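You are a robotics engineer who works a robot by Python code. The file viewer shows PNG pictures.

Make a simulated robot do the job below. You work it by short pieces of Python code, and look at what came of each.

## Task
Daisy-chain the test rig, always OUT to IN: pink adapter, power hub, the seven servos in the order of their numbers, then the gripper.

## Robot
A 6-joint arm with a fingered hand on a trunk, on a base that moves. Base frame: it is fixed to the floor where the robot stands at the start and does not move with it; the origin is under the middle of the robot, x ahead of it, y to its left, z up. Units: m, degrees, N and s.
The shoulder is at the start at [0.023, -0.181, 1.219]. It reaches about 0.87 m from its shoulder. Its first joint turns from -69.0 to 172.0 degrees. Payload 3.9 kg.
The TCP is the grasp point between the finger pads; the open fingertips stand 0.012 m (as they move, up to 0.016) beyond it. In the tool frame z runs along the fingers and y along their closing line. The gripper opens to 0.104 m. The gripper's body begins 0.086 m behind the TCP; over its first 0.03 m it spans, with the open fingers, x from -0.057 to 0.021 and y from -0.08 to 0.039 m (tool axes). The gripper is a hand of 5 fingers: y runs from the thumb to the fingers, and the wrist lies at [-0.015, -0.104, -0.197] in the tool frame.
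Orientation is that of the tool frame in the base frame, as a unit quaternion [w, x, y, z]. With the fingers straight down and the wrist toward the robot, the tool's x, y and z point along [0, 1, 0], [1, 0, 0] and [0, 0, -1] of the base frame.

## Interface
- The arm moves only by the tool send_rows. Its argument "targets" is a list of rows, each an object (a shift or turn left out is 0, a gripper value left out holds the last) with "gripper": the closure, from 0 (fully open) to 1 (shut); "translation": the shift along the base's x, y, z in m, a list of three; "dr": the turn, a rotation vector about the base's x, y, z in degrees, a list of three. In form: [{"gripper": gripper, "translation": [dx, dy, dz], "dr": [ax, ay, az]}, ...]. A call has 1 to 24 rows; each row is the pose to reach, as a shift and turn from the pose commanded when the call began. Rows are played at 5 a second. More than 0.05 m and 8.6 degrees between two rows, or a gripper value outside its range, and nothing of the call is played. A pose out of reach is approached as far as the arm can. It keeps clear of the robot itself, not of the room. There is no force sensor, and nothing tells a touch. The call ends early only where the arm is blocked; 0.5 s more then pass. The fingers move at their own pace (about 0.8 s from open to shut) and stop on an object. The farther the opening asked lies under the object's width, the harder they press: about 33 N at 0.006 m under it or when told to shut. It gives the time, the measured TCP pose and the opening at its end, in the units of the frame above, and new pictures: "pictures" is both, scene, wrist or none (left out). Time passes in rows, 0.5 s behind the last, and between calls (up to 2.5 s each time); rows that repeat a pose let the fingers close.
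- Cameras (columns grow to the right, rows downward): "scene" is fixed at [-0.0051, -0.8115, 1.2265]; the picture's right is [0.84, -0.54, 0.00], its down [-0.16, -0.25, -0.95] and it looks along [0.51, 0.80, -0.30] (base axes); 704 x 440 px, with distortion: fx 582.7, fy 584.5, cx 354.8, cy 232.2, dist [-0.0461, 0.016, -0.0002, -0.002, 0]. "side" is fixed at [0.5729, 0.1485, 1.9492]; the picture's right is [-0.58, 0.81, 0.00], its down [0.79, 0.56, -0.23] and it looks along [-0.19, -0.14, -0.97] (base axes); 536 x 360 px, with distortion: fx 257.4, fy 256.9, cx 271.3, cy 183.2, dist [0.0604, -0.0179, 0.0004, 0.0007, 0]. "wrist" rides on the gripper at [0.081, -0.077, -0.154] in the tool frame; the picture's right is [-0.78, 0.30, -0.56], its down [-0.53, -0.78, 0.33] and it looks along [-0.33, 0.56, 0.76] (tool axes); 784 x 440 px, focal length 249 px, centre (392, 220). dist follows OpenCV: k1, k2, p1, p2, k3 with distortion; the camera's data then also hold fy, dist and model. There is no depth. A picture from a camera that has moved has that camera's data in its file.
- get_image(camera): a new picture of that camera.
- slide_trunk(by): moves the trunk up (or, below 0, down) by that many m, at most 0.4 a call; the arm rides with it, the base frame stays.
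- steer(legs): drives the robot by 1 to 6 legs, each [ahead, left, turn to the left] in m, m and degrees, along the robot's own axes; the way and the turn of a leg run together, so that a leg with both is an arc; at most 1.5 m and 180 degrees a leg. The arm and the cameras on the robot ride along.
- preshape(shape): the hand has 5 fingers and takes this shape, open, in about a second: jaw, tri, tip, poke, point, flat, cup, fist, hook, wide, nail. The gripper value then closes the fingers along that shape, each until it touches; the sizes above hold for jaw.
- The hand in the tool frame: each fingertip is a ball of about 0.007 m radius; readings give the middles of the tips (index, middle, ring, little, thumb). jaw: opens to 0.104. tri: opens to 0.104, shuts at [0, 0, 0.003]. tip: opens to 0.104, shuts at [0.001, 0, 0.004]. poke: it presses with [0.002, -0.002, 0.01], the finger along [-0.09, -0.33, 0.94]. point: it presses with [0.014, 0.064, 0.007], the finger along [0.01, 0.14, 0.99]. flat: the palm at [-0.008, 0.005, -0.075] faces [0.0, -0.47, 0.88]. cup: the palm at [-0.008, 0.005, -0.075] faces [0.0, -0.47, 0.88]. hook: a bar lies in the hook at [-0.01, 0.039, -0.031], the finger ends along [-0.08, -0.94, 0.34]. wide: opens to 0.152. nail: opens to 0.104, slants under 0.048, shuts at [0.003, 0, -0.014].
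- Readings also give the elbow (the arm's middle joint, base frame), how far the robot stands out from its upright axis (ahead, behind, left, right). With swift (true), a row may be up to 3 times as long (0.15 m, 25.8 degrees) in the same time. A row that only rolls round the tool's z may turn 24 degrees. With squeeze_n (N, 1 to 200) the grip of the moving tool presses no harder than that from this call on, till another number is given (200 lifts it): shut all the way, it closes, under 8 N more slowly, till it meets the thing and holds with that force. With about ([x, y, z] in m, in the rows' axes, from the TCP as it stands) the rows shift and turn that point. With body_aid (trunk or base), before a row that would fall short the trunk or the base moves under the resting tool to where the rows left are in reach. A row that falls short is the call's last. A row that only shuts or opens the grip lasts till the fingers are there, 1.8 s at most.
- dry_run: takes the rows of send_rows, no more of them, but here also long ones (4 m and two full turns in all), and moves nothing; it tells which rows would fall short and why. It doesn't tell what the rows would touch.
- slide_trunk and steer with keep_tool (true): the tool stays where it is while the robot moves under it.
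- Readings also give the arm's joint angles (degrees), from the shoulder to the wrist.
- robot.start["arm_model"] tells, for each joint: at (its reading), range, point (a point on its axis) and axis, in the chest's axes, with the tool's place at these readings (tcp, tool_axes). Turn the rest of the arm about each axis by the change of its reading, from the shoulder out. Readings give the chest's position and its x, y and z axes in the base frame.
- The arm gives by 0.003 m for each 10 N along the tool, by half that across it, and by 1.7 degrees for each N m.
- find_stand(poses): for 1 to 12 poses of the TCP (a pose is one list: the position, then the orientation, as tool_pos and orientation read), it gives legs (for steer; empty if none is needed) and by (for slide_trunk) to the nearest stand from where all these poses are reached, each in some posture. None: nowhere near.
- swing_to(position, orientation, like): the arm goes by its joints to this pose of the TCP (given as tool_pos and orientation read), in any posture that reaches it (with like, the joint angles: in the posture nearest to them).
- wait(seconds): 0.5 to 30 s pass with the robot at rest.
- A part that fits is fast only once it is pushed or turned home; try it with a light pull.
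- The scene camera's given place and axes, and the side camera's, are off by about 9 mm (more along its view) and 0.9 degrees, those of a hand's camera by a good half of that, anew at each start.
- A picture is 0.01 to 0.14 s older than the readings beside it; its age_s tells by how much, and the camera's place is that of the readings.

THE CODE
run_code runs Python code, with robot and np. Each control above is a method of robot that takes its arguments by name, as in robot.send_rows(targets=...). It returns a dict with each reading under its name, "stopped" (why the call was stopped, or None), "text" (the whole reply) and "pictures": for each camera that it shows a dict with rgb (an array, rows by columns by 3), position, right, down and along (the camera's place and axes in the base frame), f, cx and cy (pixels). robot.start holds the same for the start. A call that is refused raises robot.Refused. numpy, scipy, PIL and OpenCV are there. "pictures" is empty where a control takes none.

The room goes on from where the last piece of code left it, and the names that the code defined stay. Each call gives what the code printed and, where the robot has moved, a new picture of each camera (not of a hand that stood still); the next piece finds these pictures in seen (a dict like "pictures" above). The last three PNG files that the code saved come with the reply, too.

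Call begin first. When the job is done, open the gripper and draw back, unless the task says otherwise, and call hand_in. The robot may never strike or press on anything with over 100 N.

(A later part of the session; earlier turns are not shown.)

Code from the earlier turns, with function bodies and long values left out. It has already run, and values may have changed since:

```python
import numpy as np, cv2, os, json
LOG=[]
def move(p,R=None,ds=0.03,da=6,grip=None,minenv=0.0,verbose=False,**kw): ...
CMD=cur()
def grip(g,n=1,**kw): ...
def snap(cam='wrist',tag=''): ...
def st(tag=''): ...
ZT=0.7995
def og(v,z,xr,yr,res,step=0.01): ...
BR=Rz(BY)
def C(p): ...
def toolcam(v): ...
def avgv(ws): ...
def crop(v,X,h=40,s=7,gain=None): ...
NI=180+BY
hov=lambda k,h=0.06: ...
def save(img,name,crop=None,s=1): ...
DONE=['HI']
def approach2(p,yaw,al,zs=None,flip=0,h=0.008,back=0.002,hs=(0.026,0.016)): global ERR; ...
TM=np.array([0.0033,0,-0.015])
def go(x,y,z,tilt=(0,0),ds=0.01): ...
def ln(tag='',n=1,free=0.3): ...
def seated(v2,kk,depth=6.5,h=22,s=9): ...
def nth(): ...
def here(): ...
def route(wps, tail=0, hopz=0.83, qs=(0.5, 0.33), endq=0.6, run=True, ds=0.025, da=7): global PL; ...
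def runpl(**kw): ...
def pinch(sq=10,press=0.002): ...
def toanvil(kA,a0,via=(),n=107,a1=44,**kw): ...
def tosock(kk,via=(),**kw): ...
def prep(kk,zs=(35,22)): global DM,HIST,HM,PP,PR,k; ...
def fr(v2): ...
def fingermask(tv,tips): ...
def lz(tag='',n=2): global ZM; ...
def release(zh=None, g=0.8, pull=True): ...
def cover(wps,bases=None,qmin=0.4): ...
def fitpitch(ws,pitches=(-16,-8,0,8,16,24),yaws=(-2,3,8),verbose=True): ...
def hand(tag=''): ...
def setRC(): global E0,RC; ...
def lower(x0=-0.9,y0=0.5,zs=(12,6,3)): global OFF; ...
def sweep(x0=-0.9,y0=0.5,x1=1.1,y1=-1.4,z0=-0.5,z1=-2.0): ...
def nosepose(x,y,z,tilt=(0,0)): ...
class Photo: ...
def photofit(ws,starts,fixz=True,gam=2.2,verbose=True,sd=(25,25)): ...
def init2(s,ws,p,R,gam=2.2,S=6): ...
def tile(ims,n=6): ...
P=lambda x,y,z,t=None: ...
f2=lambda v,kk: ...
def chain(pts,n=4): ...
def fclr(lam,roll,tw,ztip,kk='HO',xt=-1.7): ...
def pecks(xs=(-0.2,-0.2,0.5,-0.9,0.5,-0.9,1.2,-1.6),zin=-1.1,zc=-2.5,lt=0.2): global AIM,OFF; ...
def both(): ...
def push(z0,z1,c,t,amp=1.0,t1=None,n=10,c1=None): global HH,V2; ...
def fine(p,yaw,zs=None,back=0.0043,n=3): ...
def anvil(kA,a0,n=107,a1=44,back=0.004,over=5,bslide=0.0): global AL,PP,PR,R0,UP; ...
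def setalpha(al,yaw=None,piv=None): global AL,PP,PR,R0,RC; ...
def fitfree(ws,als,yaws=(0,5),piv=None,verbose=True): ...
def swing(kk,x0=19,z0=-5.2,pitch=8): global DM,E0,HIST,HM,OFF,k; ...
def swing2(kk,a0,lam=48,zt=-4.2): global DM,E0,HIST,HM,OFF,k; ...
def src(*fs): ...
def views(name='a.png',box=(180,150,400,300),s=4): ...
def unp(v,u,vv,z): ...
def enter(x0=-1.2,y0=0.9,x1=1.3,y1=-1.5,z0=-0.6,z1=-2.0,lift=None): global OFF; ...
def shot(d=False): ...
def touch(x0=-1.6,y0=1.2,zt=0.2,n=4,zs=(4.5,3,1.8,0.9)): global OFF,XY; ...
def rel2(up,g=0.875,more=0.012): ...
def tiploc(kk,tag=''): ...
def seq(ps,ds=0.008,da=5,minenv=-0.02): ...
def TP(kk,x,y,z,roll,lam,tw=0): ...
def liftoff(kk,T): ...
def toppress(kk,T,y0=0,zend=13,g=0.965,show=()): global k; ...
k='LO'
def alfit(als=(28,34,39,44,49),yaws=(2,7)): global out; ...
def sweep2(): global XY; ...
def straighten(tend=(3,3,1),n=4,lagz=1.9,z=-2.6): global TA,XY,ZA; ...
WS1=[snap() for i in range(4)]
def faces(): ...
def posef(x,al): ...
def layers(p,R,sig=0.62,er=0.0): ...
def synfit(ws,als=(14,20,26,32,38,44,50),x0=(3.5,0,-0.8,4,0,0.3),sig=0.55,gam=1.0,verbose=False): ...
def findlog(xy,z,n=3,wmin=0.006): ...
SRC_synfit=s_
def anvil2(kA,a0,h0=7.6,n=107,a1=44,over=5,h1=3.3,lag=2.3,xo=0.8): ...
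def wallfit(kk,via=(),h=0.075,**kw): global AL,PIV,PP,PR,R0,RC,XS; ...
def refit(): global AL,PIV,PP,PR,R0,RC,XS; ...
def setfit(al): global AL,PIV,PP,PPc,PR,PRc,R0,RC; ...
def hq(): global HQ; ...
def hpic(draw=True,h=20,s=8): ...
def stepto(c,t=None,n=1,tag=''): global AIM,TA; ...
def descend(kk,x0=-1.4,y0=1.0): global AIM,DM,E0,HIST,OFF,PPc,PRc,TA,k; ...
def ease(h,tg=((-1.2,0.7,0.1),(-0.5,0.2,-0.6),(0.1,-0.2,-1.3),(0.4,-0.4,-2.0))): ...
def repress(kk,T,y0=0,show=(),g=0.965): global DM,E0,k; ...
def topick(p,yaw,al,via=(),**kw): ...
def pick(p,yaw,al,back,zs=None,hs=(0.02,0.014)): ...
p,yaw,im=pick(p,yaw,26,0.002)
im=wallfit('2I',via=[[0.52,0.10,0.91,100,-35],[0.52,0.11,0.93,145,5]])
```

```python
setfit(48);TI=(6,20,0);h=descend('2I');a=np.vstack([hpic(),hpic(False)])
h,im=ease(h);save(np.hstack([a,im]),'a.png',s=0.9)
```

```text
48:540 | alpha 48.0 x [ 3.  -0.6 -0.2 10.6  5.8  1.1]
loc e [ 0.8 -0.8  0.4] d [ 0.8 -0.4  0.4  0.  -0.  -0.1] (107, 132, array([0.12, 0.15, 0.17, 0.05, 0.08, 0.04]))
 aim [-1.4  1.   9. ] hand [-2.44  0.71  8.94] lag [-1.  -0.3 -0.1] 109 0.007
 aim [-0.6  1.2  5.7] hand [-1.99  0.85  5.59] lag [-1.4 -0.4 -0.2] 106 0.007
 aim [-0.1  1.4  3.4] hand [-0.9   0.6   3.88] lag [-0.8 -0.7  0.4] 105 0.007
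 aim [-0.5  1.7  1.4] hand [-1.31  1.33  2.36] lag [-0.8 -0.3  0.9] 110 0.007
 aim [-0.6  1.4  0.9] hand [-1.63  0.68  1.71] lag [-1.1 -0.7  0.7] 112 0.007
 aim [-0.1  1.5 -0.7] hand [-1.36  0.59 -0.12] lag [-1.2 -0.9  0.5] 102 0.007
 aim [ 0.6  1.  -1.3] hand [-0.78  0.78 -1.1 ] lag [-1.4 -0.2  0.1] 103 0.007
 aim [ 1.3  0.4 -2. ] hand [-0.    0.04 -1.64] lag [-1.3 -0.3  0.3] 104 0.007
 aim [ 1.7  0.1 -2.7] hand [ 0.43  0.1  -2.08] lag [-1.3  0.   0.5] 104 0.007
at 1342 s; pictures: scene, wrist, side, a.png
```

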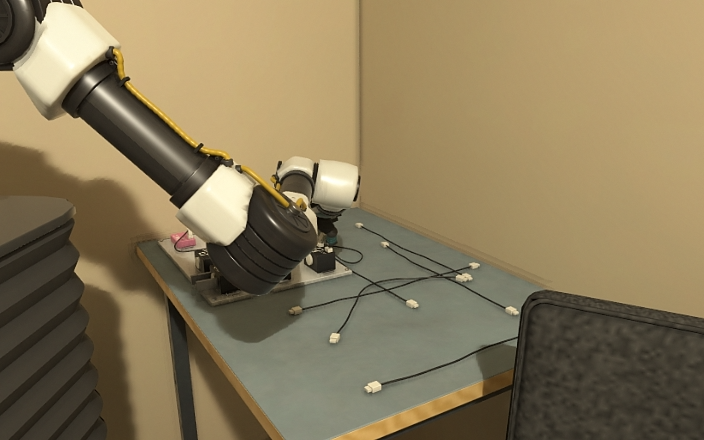

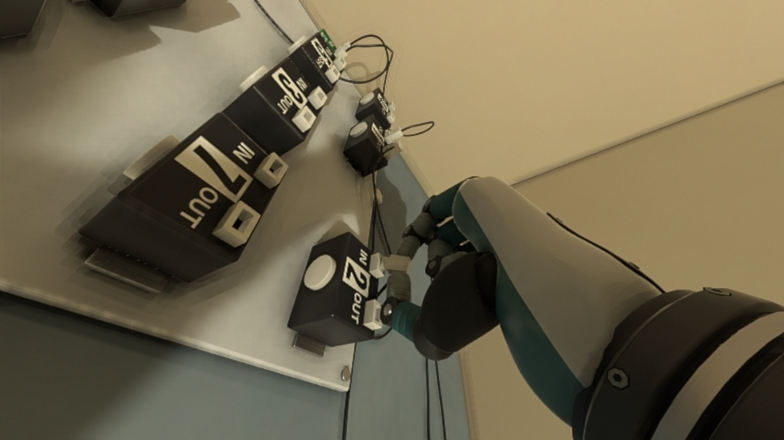

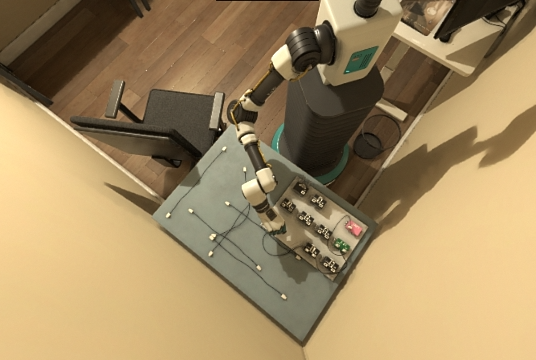

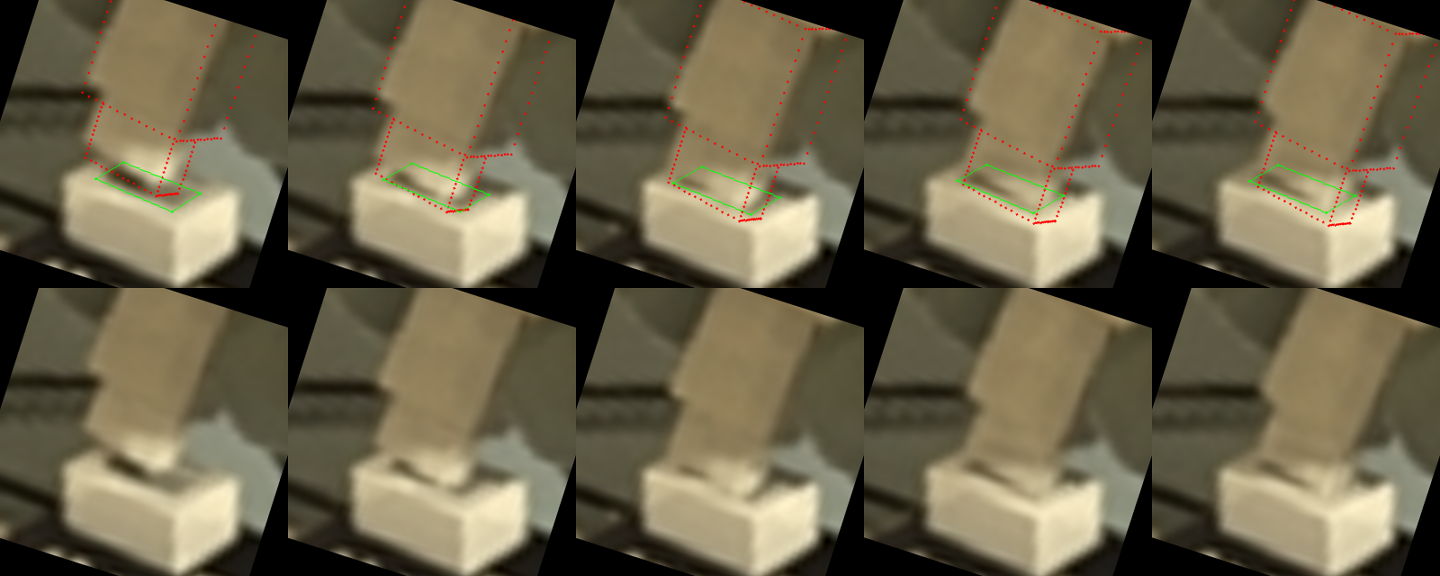

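```python
def straighten2(h,tend,n=4,xy0=(1.0,-0.5),xy1=(0.3,0),load=1.5,lz0=None):
    t0=np.array(TA,float);lag=h-AIM;lz0=min(lag[2],0.3) if lz0 is None else lz0;ims=[]
    for i in range(n+1):
        s=i/n;xy=np.array(xy0)+(np.array(xy1)-xy0)*max(0,2*s-1);z=min(AIM[2]-0.1,h[2]-lz0-load-0.3)
        h=stepto(np.r_[xy-lag[:2],z],t0+(np.array(tend)-t0)*s,n=3 if i else 1);lag[:2]=0.5*lag[:2]+0.5*np.clip((h-AIM)[:2],lag[:2]-1.2,lag[:2]+1.2)
        ims.append(np.vstack([hpic(),cv2.resize(f2(HQ['v'],k),(320,290))]))
    return h,np.hstack(ims)
h,im=straighten2(h,(-3,3,0));save(im,'a.png',s=0.9)
```

```text
aim [ 2.3 -0.5 -4.2] hand [ 1.19 -0.85 -2.99] lag [-1.1 -0.3  1.1] 100 0.0073
 aim [ 2.2 -0.3 -5.1] hand [ 1.56 -0.59 -3.68] lag [-0.6 -0.3  1.3] 94 0.0069
 aim [ 1.9 -0.3 -5.8] hand [ 1.42 -0.61 -3.56] lag [-0.4 -0.3  2.2] 88 0.0071
 aim [ 1.3  0.  -5.9] hand [ 1.09 -0.29 -3.49] lag [-0.2 -0.3  2.3] 76 0.007
 aim [ 0.8  0.3 -6. ] hand [ 0.26 -0.23 -3.48] lag [-0.5 -0.6  2.5] 76 0.0067
at 1346 s; pictures: scene, wrist, side, a.png
```

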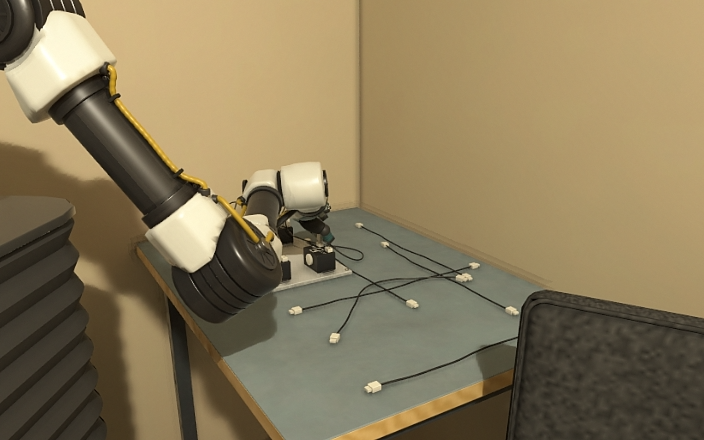

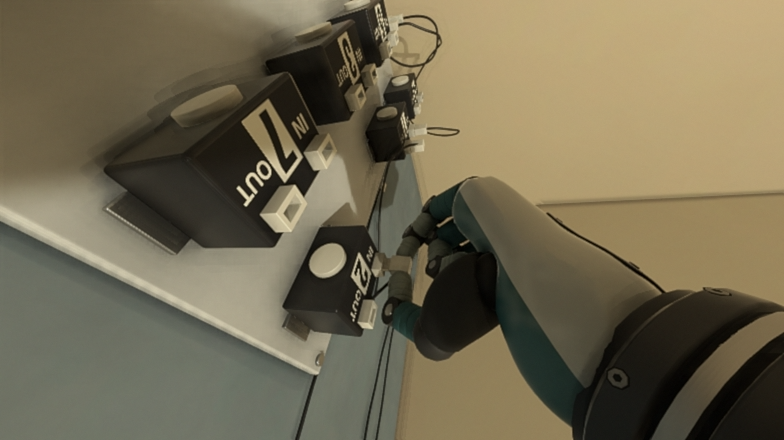

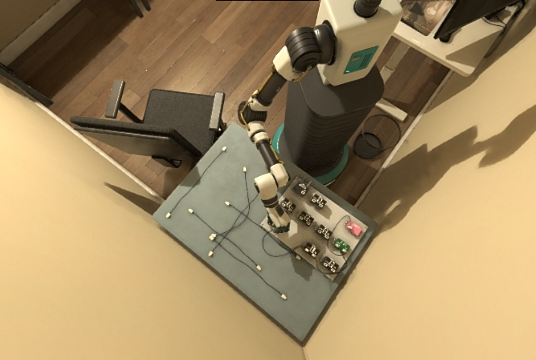

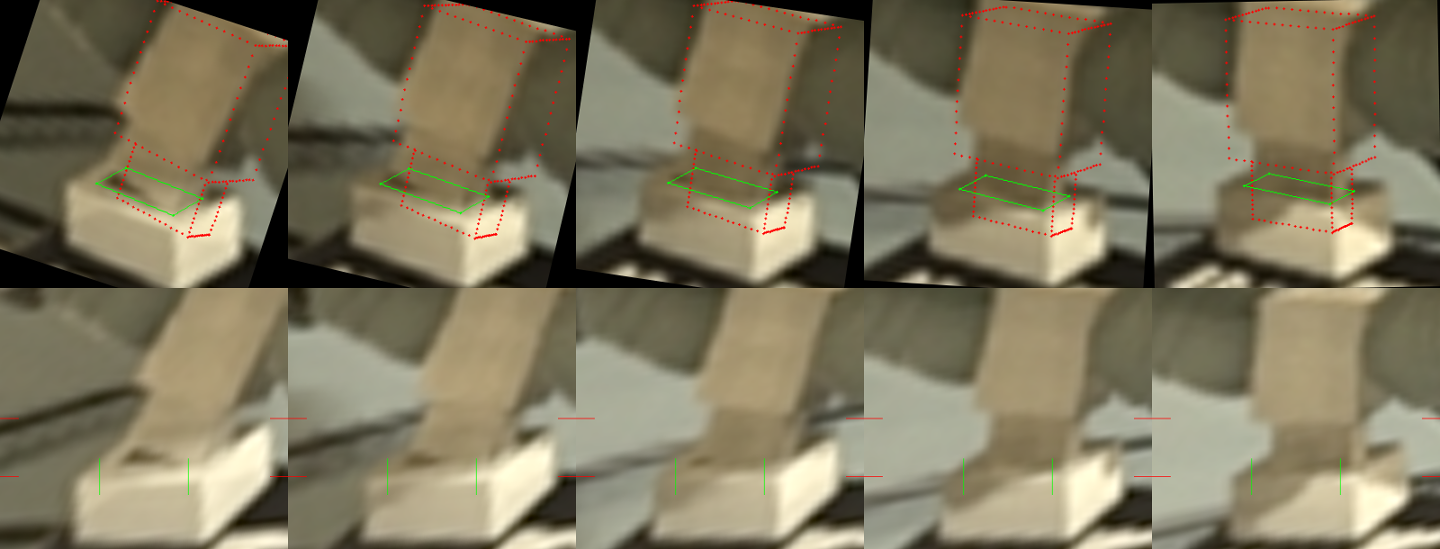

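```python
grip(1.0,2,squeeze_n=21);OFF=np.zeros(3);ims=[]
ims.append(push(-6,-9,(0.8,0.3),TA,amp=0.9,t1=(-3,1,0),c1=(0.2,0.4),n=10))
ims.append(push(-9,-12,(0.2,0.4),(-3,1,0),amp=1.1,n=10))
ims.append(push(-12,-14.5,(0.2,0.4),(-3,1,0),amp=1.2,n=10))
save(np.hstack(ims),'a.png')
```

```text
push -9.0 lag [-0.  -0.5  5.1] hand [ 0.18 -0.05 -3.93] (75, 92) [0.1  0.18 0.14] 0.0064
push -12.0 lag [-0.6 -0.5  6.1] hand [-0.37 -0.08 -5.95] (62, 77) [0.11 0.19 0.16] 0.0062
push -14.5 lag [-0.4 -0.3  7.6] hand [-0.18  0.16 -6.92] (59, 71) [0.1  0.17 0.15] 0.0063
at 1353 s; pictures: scene, wrist, side, a.png
```

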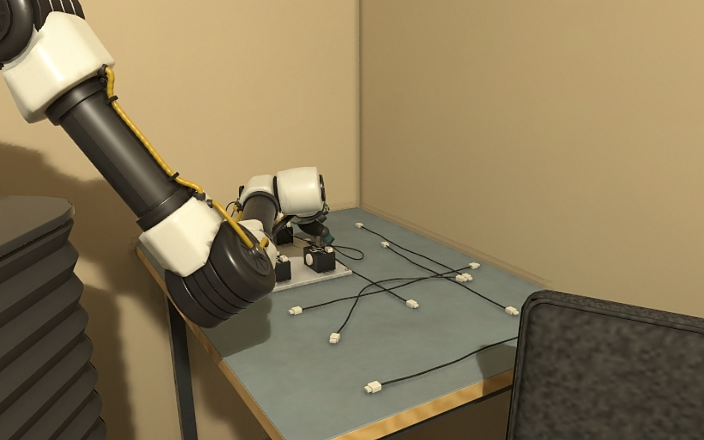

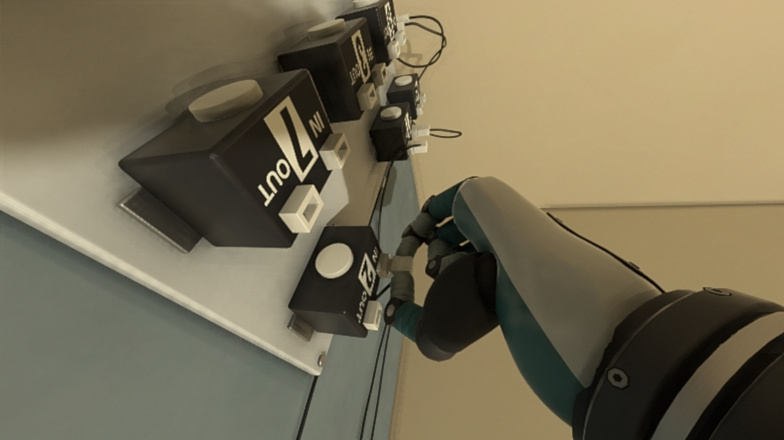

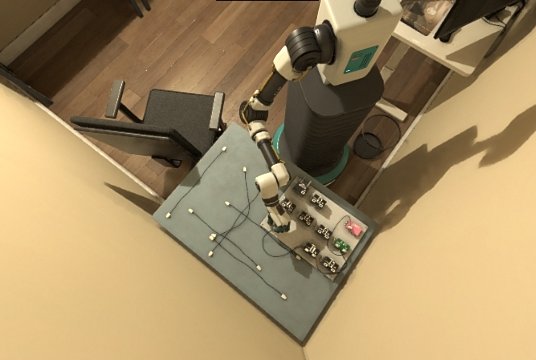

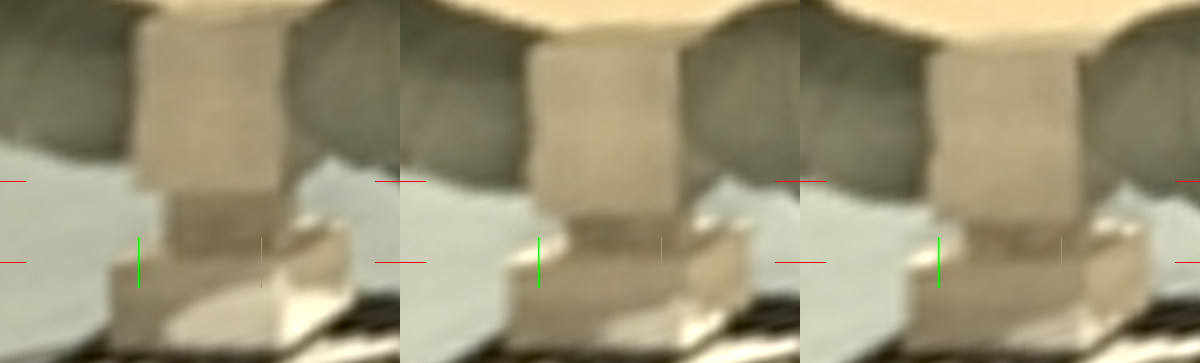

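```python
ims=[]
ims.append(push(-14.5,-15,(0.2,0.4),(-3,1,0),amp=1.2,c1=(-1.8,-0.6),n=10))
ims.append(push(-15,-16.5,(-1.8,-0.6),(-3,1,0),amp=1.2,n=10));ims.append(f2(V2,'2O'))
save(np.hstack(ims),'a.png')
```

```text
push -15.0 lag [0.8 0.6 6.3] hand [-0.99  0.03 -8.78] (57, 72) [0.11 0.19 0.16] 0.0063
push -16.5 lag [0.8 0.5 7.6] hand [-0.97 -0.04 -8.92] (49, 61) [0.12 0.23 0.16] 0.0063
at 1358 s; pictures: scene, wrist, side, a.png
```

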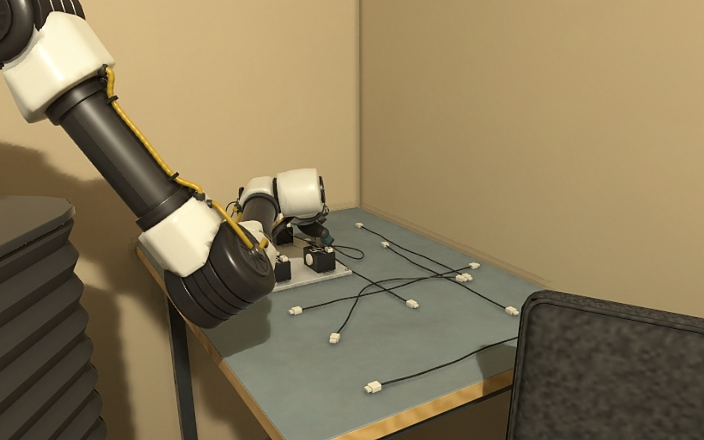

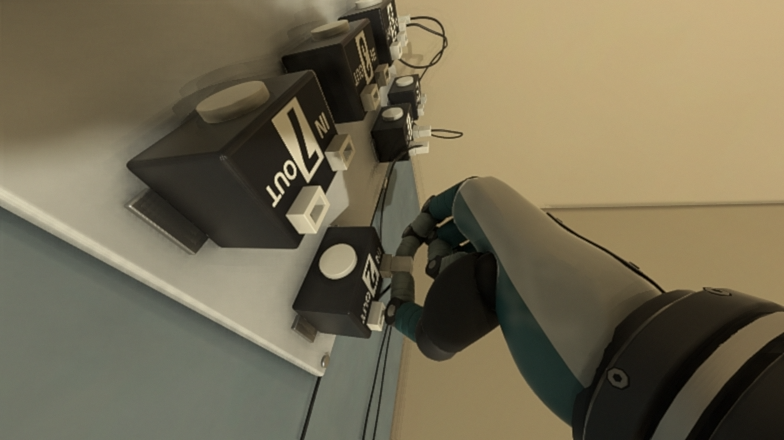

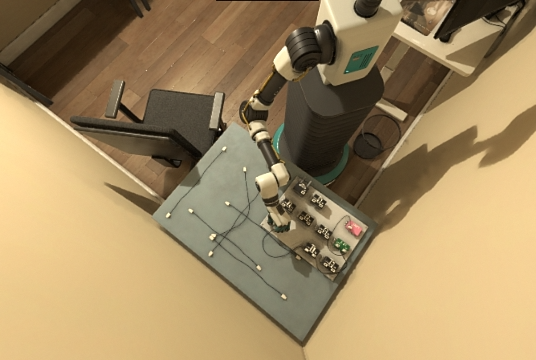

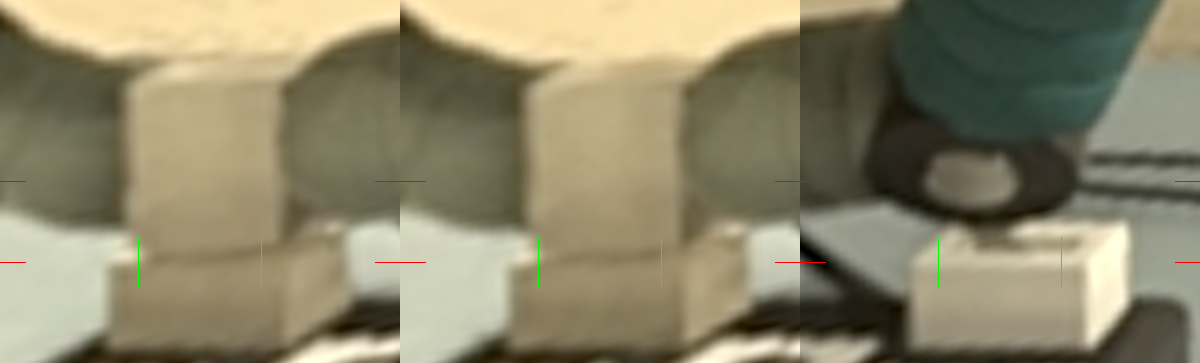

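```python
rel2(0.007,g=0.86,more=0.014);move(CMD[0]+BR@[-0.015,0,0.012],ds=0.008,minenv=-0.02);h=hq();save(np.hstack([f2(HQ['v'],'2I'),f2(HQ['v'],'1O')]),'a.png');print(DONE)
grip(0.77,1)
route([[0.50,0.12,0.94,165,25],[0.60,0.03,0.95,120,0],[0.665,-0.02,0.90,90,0],[0.69,0.16,0.84,90,-26],[0.69,0.16,0.807,90,-26]],tail=2,hopz=0.9)
w=snap(); v=C(w); save(og(v,ZT+0.002,(0.50,0.80),(-0.16,0.14),0.0003),'b.png')
```

```text
['HI', 'LO', '1I', 'HO', '1O', '2I']
base [-0.12 -0.01 52.4   1.25] poses 0 5 u 1.3 [ -0.  33. 109.  22. -52. -41.] [  9.  46. 108.  32. -73.  -0.]
base [-0.04 -0.02 43.99  1.25] poses 5 19 u 1.3 [ 15.  18. 116.  13. -89. -15.] [ 35.  14.  54.   6. -44.  47.]
planned in 9 s
hop to [-0.038 -0.018 43.7    1.249] want [-0.037 -0.02  43.991  1.249] u 0.94 tool moved [-0.5 -4.2  1.8] q [ 15.  18. 117.  13. -90. -15.]
at 1370 s; pictures: scene, wrist, side, a.png, b.png
```

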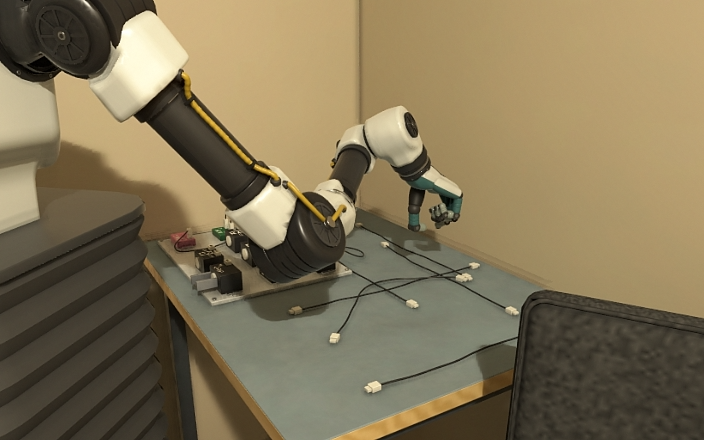

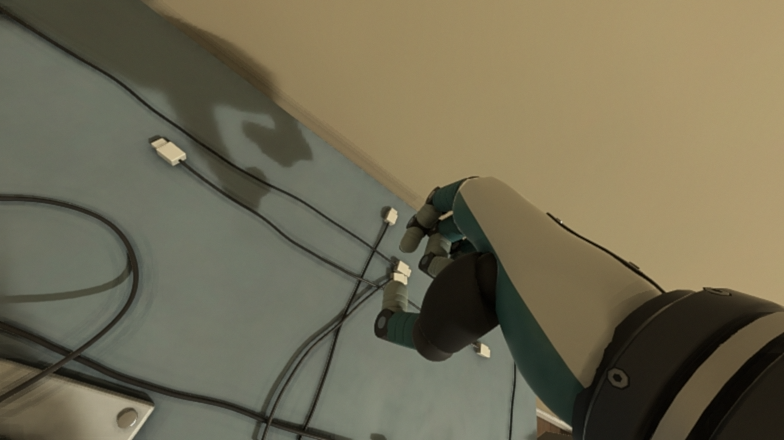

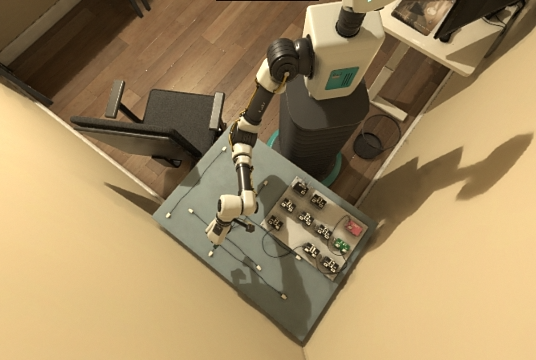

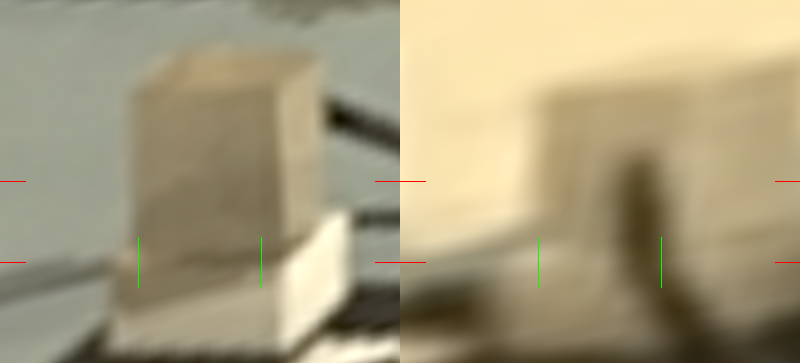

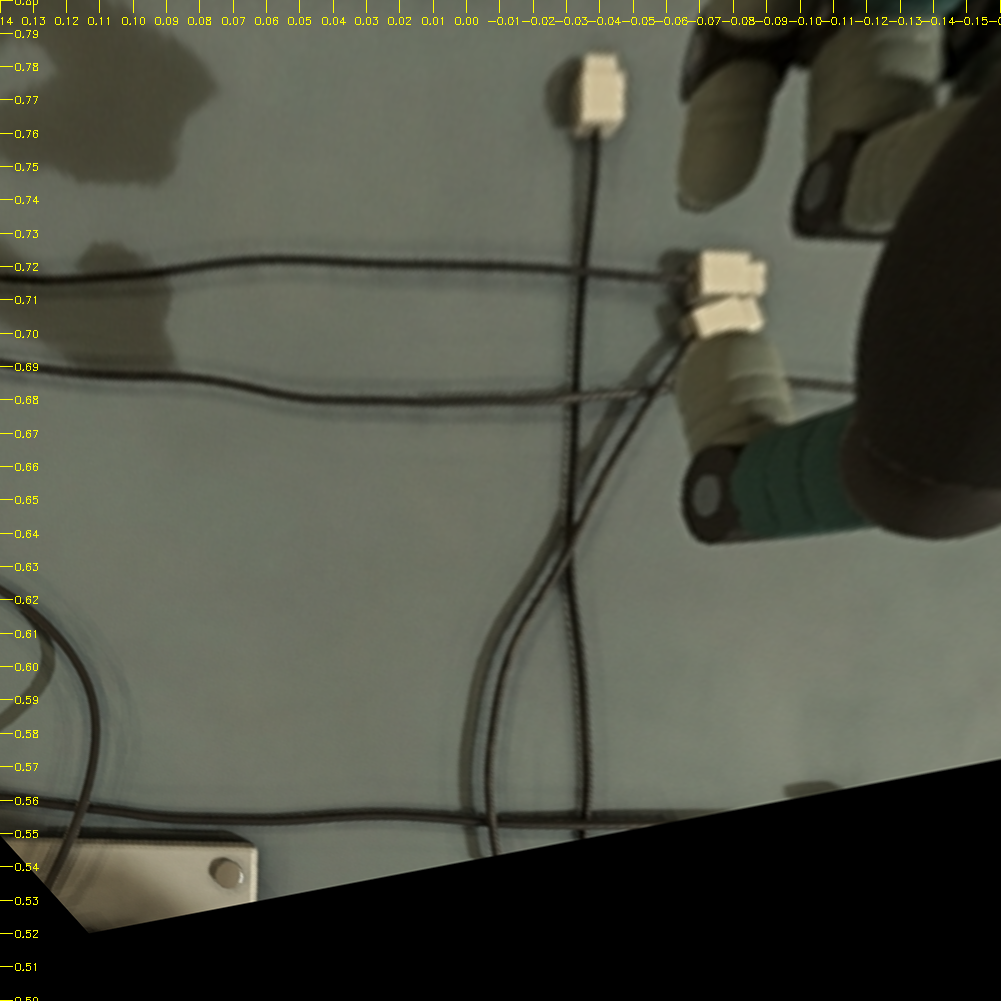

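```python
p,yaw,s_,a=topick(np.array([0.725,0.316,ZT+0.0038]),90,26,via=[[0.71,0.26,0.89,90,-15]])
if s_>28:
    p,yaw,im=pick(p,yaw,26,0.003);a=np.hstack([a,im])
save(a,'a.png')
```

```text
base [-0.04 -0.02 43.7   1.25] poses 0 5 u 1.3 [ 19.  32.  90.   7. -80.  42.] [ 39.  13.  66.  -6. -70.  42.]
base [-0.02  0.04 58.32  1.25] poses 5 15 u 1.3 [  2.  50.  95.  20. -72.  69.] [ 34.  24.  57.   6. -50.  60.]
planned in 5 s
hop to [-0.015  0.041 58.     1.25 ] want [-0.016  0.044 58.315  1.25 ] u 0.94 tool moved [ 1.  -2.4  0.4] q [  1.  52.  98.  20. -72.  72.]
[0.7252 0.3118 0.8033] 87.5 35
plug [0.7254 0.312  0.8033] 87.4 spread [0.27 0.35 0.  ] scores [46, 53] bias [-0.6  0.9 -0. ]
down dp [ 1.7 -0.4  1.4] w 0.0231 [0.0036, 0.019, -0.0131] [0.0031, -0.0203, -0.0154]
tip mid rel plug [-3.1 -2.4  5.1] 87.8 54
tip mid rel plug [-3.5 -0.1  5.1] 87.9 56
shut dp [ 2.8 -1.1  2.3] w 0.0086 [0.0036, 0.0096, -0.0144] [0.0034, -0.0127, -0.0159]
up dp [ 0.9 -0.8  1. ] w 0.0079 [0.0036, 0.0101, -0.0134] [0.0026, -0.0137, -0.0161]
at 1387 s; pictures: scene, wrist, side, a.png
```

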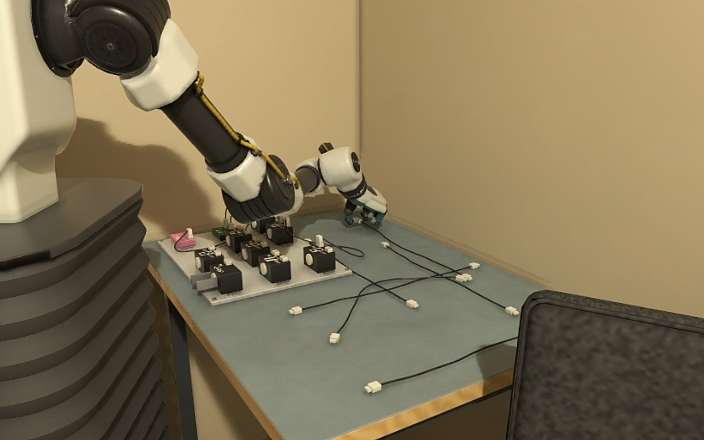

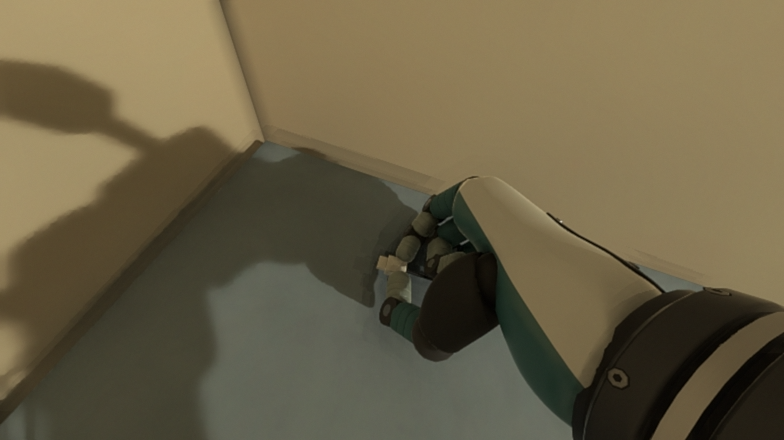

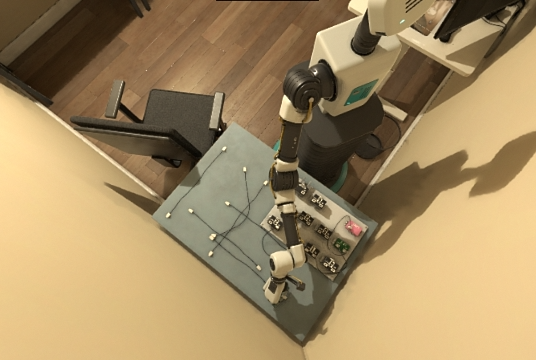

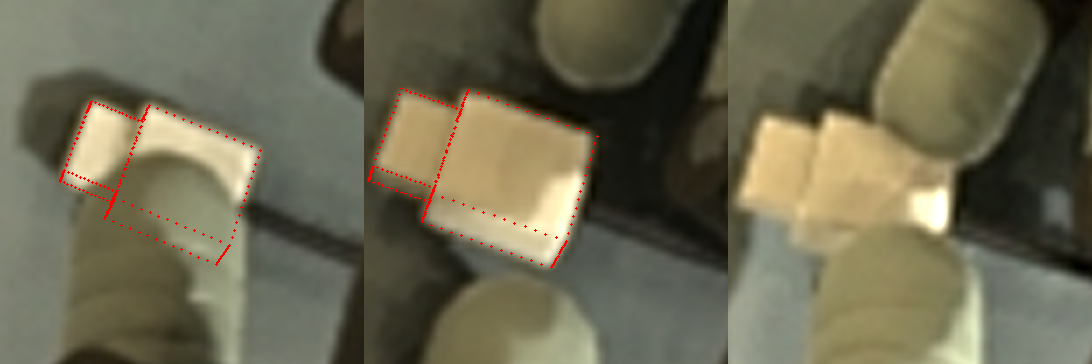

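```python
toanvil('2O',26,via=[[0.715,0.29,0.90,88,-26],[0.60,0.15,0.94,89,-26],[0.53,0.09,0.91,89,-26]],n=89);st();views('b.png')
im=anvil2('2O',26,h0=7.4,n=89,h1=3.9,lag=1.6,over=3,xo=1.5);save(im,'a.png')
```

```text
base [-0.01  0.04 58.    1.25] poses 0 4 u 1.3 [ 32.  23.  55.   2. -46.  64.] [ 20.  32.  85.  11. -65.  69.]
base [-0.04 -0.02 50.99  1.25] poses 4 17 u 1.3 [ 42.  14.  58.  -2. -57.  57.] [-20.  35. 117.   3. -43.  95.]
planned in 8 s
hop to [-0.033 -0.012 51.4    1.249] want [-0.035 -0.016 50.988  1.25 ] u 0.94 tool moved [ 2.5 -1.   1.8] q [ 41.  15.  62.  -1. -60.  57.]
 dp [-0.6 -1.   0.6] w 0.0076 [0.0032, 0.0105, -0.0142] [0.0025, -0.0127, -0.0152]
loc e [0.2 0.7 1.7] d [0.6 0.  1.8 0.  0.  0.1] (69, 83, array([0.11, 0.14, 0.37, 0.07, 0.1 , 0.03]))
loc e [0.6 0.1 1. ] d [ 0.3  0.3  0.2 -0.   0.   0.1] (77, 90, array([0.09, 0.12, 0.33, 0.07, 0.1 , 0.03]))
loc e [ 0.2 -0.4  2.7] d [ 1.  -1.  -0.8 -0.   0.   0.1] (107, 127, array([0.09, 0.14, 0.34, 0.07, 0.08, 0.03]))
tip mid over rim [-0.1 -2.2  5.6] lag 1.4 0.0076
loc e [ 0.4 -0.1  2.5] d [ 1.6  0.2 -0.4  0.   0.1  0.1] (103, 124, array([0.09, 0.16, 0.36, 0.07, 0.12, 0.03]))
tip mid over rim [-0.  -2.1  3.7] lag 1.2 0.0075
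lifted dp [-1.6 -0.5 -0.2] w 0.0063 [0.0027, 0.01, -0.0135] [0.0021, -0.0139, -0.0154]
at 1407 s; pictures: scene, wrist, side, b.png, a.png
```

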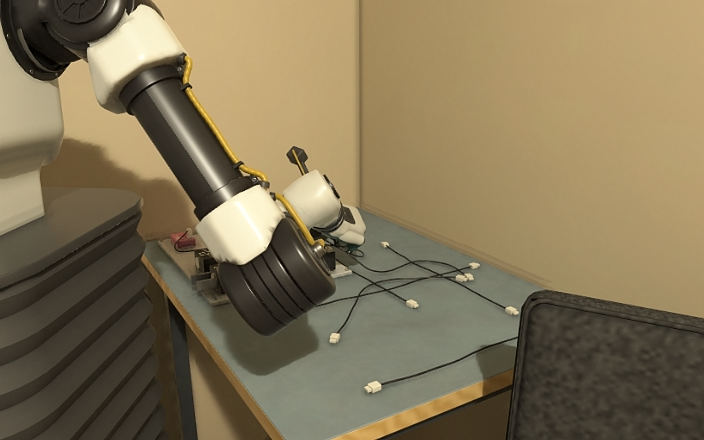

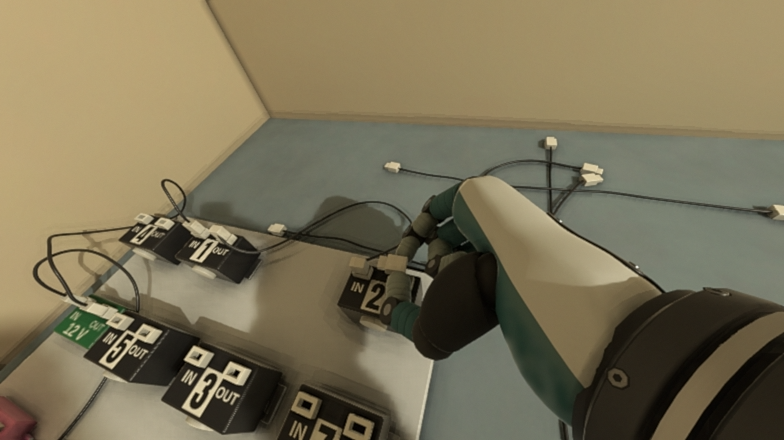

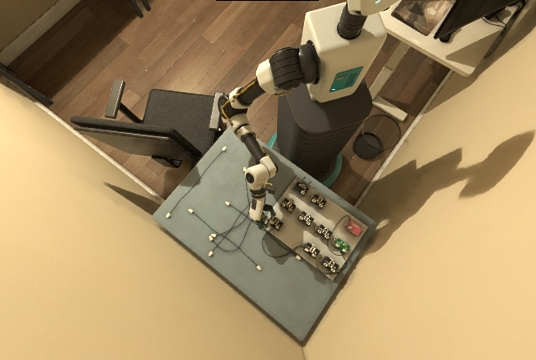

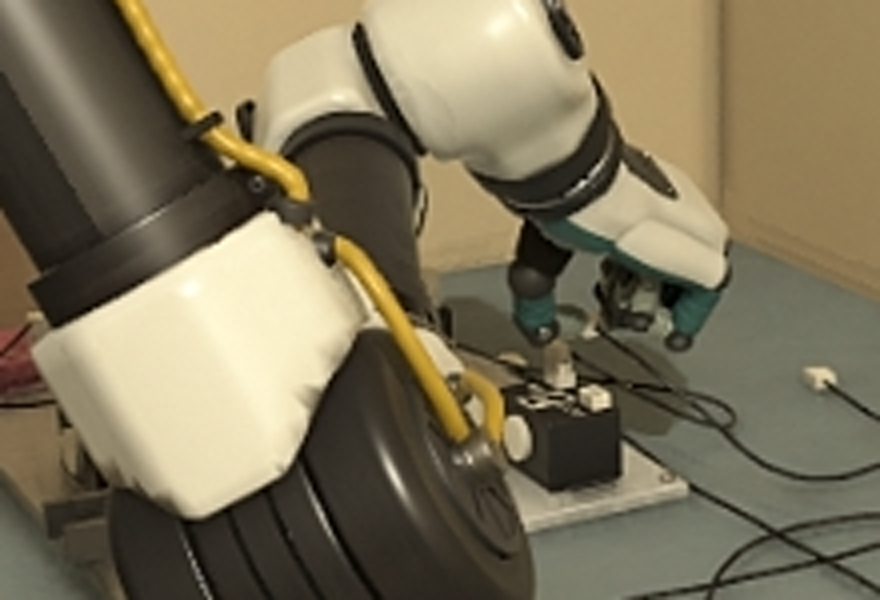

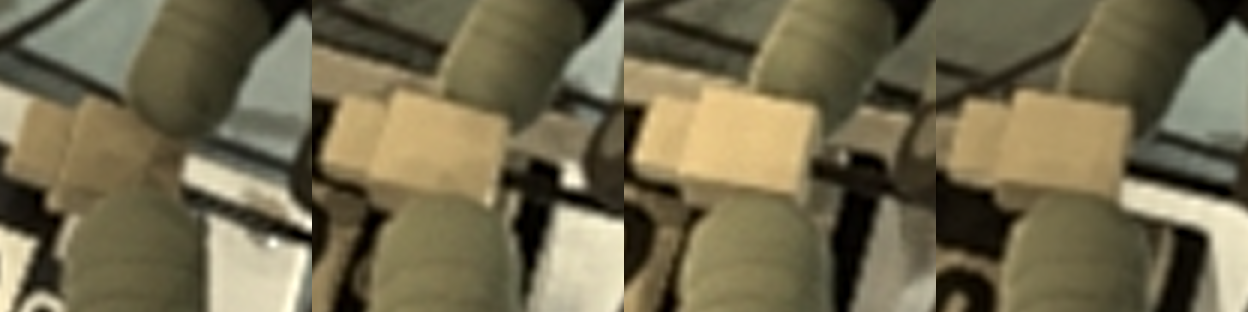

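```python
def wallfit2(c,via=(),tailw=(),**kw):
    route(list(via)+[[*c,NI,55]]+list(tailw),tail=len(tailw),**{'hopz':0.86,'endq':0.75,**kw});st('hover');return refit()
def tl(kk): return [[*hov(kk,0.03),NI,40],[*hov(kk,0.0),NI,26],[*hov(kk,-0.008),NI,48]]
im=wallfit2((0.50,0.04,0.935),via=[[0.515,0.07,0.90,100,-35],[0.51,0.05,0.92,145,5]],tailw=[[0.46,0.06,0.91,NI,40],[0.46,0.16,0.91,NI,40]]+tl('3I'));save(im,'a.png',s=1.4)
```

```text
base [-0.03 -0.01 51.4   1.25] poses 0 0 u 1.3 [-21.  36. 116.   1. -41.  98.] [-21.  36. 116.   1. -41.  98.]
base [-0.23 -0.21 65.14  1.17] poses 0 29 u 1.3 [ 22.  42.  82.  21. -49.  82.] [ 40.  12.  72.  -8. -52. -40.]
planned in 11 s
hop to [-0.24  -0.218 65.1    1.17 ] want [-0.233 -0.214 65.139  1.17 ] u 0.94 tool moved [-2.  -3.   0.9] q [ 22.  42.  82.  21. -50.  81.]
hover dp [ 0.2 -1.3  0.2] w 0.0063 [0.0027, 0.01, -0.0135] [0.0033, -0.0112, -0.015]
20:515 26:467 32:438 38:429 44:432 50:440 56:456 | alpha 39.6 x [ 3.6 -0.  -0.6  4.   9.1  0.9]
at 1428 s; pictures: scene, wrist, side, a.png
```

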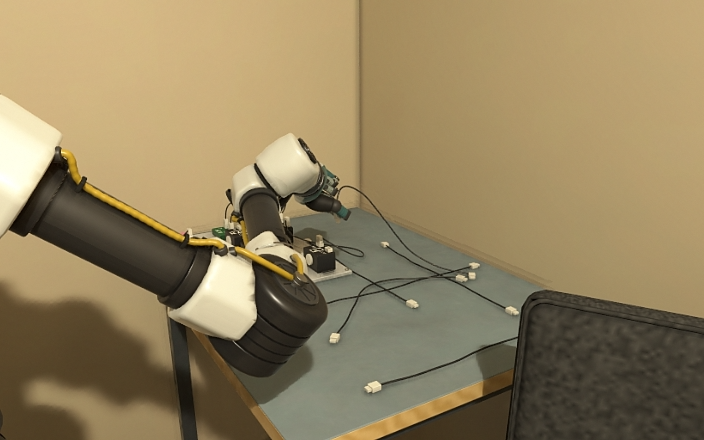

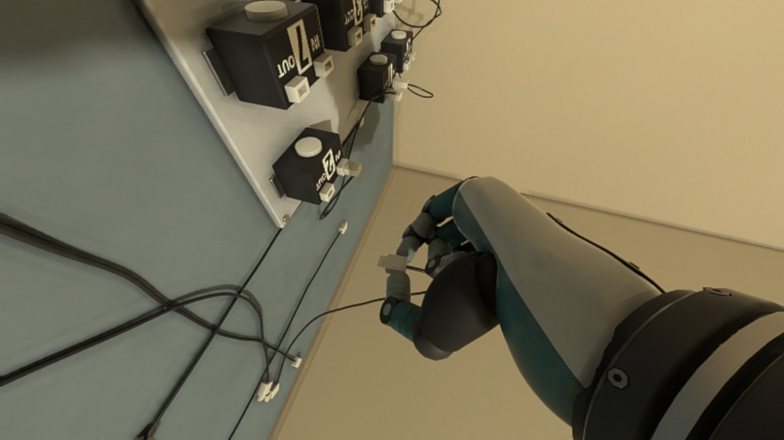

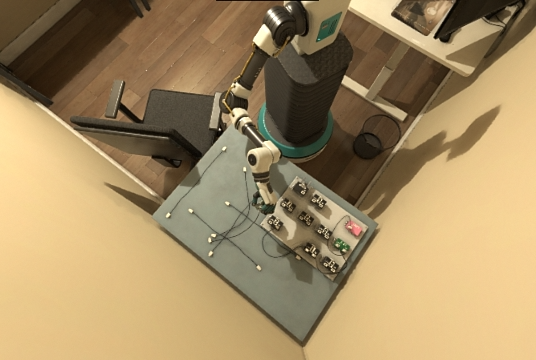

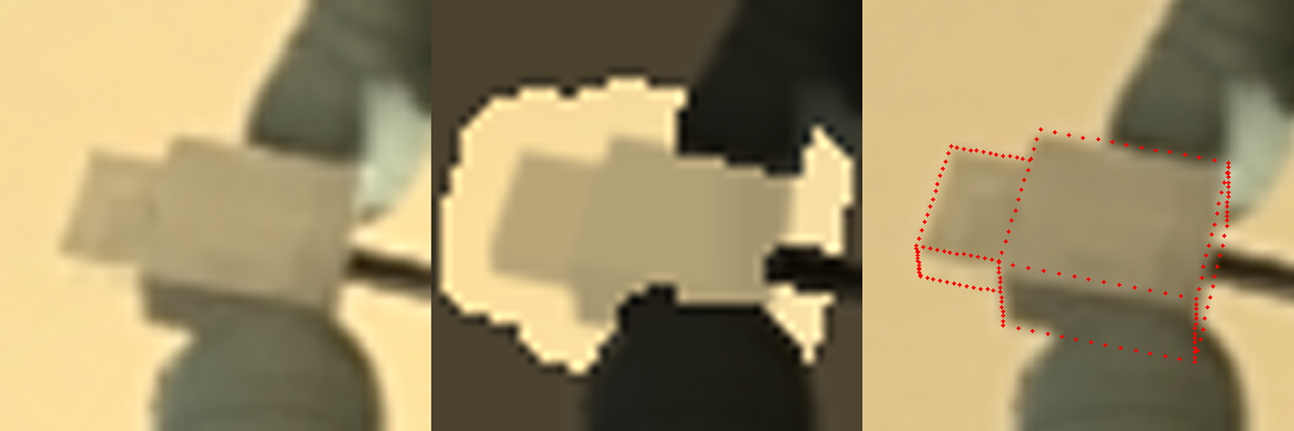

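```python
SRC2=SRC_synfit.replace("(x[2]+1.0)/0.5","(x[2]-ZP)/0.5").replace("als=(14,20,26,32,38,44,50)","als=(26,32,38,44,50,56)").replace("np.full(n,RGF)","RGV").replace("    x=np.array(x0,float)\n","    x=np.array(x0,float)\n    if len(als)==1: x=np.array(XS,float)\n")
RGV=np.full(11,25.);RGV[[7,2]]=0.4;RGV[0]=3;exec(SRC2)
ims=[];WS2=LOG[-4:]
al,XS,im=synfit(WS2,verbose=True);ims.append(im)
ZP=-1;ims.append(synfit(WS1,als=(14,20,26,32,38,44))[2]);ims.append(synfit(LOG[703:706])[2]);ZP=0
save(np.vstack(ims),'a.png')
route([[0.46,0.06,0.91,NI,40],[0.46,0.16,0.91,NI,40]]+tl('3I'),tail=2,hopz=0.86);views('b.png')
```

```text
26 467 [ 3.5  0.2 -1.2  6.4 11.9  1.1]
32 438 [ 3.5  0.1 -0.9  5.6 11.1  1. ]
38 430 [ 3.5 -0.  -0.7  4.3  9.2  0.9]
44 431 [ 3.7 -0.1 -0.4  2.8  7.2  0.9]
50 433 [ 4.1 -0.2 -0.2  1.1  5.6  0.9]
56 446 [ 4.4 -0.1  0.3 -1.3  5.8  0.8]
26:467 32:438 38:430 44:431 50:433 56:446 | alpha 40.2 x [ 3.6 -0.1 -0.6  3.8  8.4  0.9]
14:465 20:458 26:437 32:449 38:481 44:535 | alpha 26.8 x [ 3.1 -0.2 -1.8  3.1  9.6  1. ]
26:513 32:483 38:470 44:478 50:492 56:511 | alpha 38.7 x [ 4.4 -0.1 -1.2  4.2  6.   0.9]
same stand, u 1.3
planned in 0 s
at 1431 s; pictures: scene, wrist, side, a.png, b.png
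```

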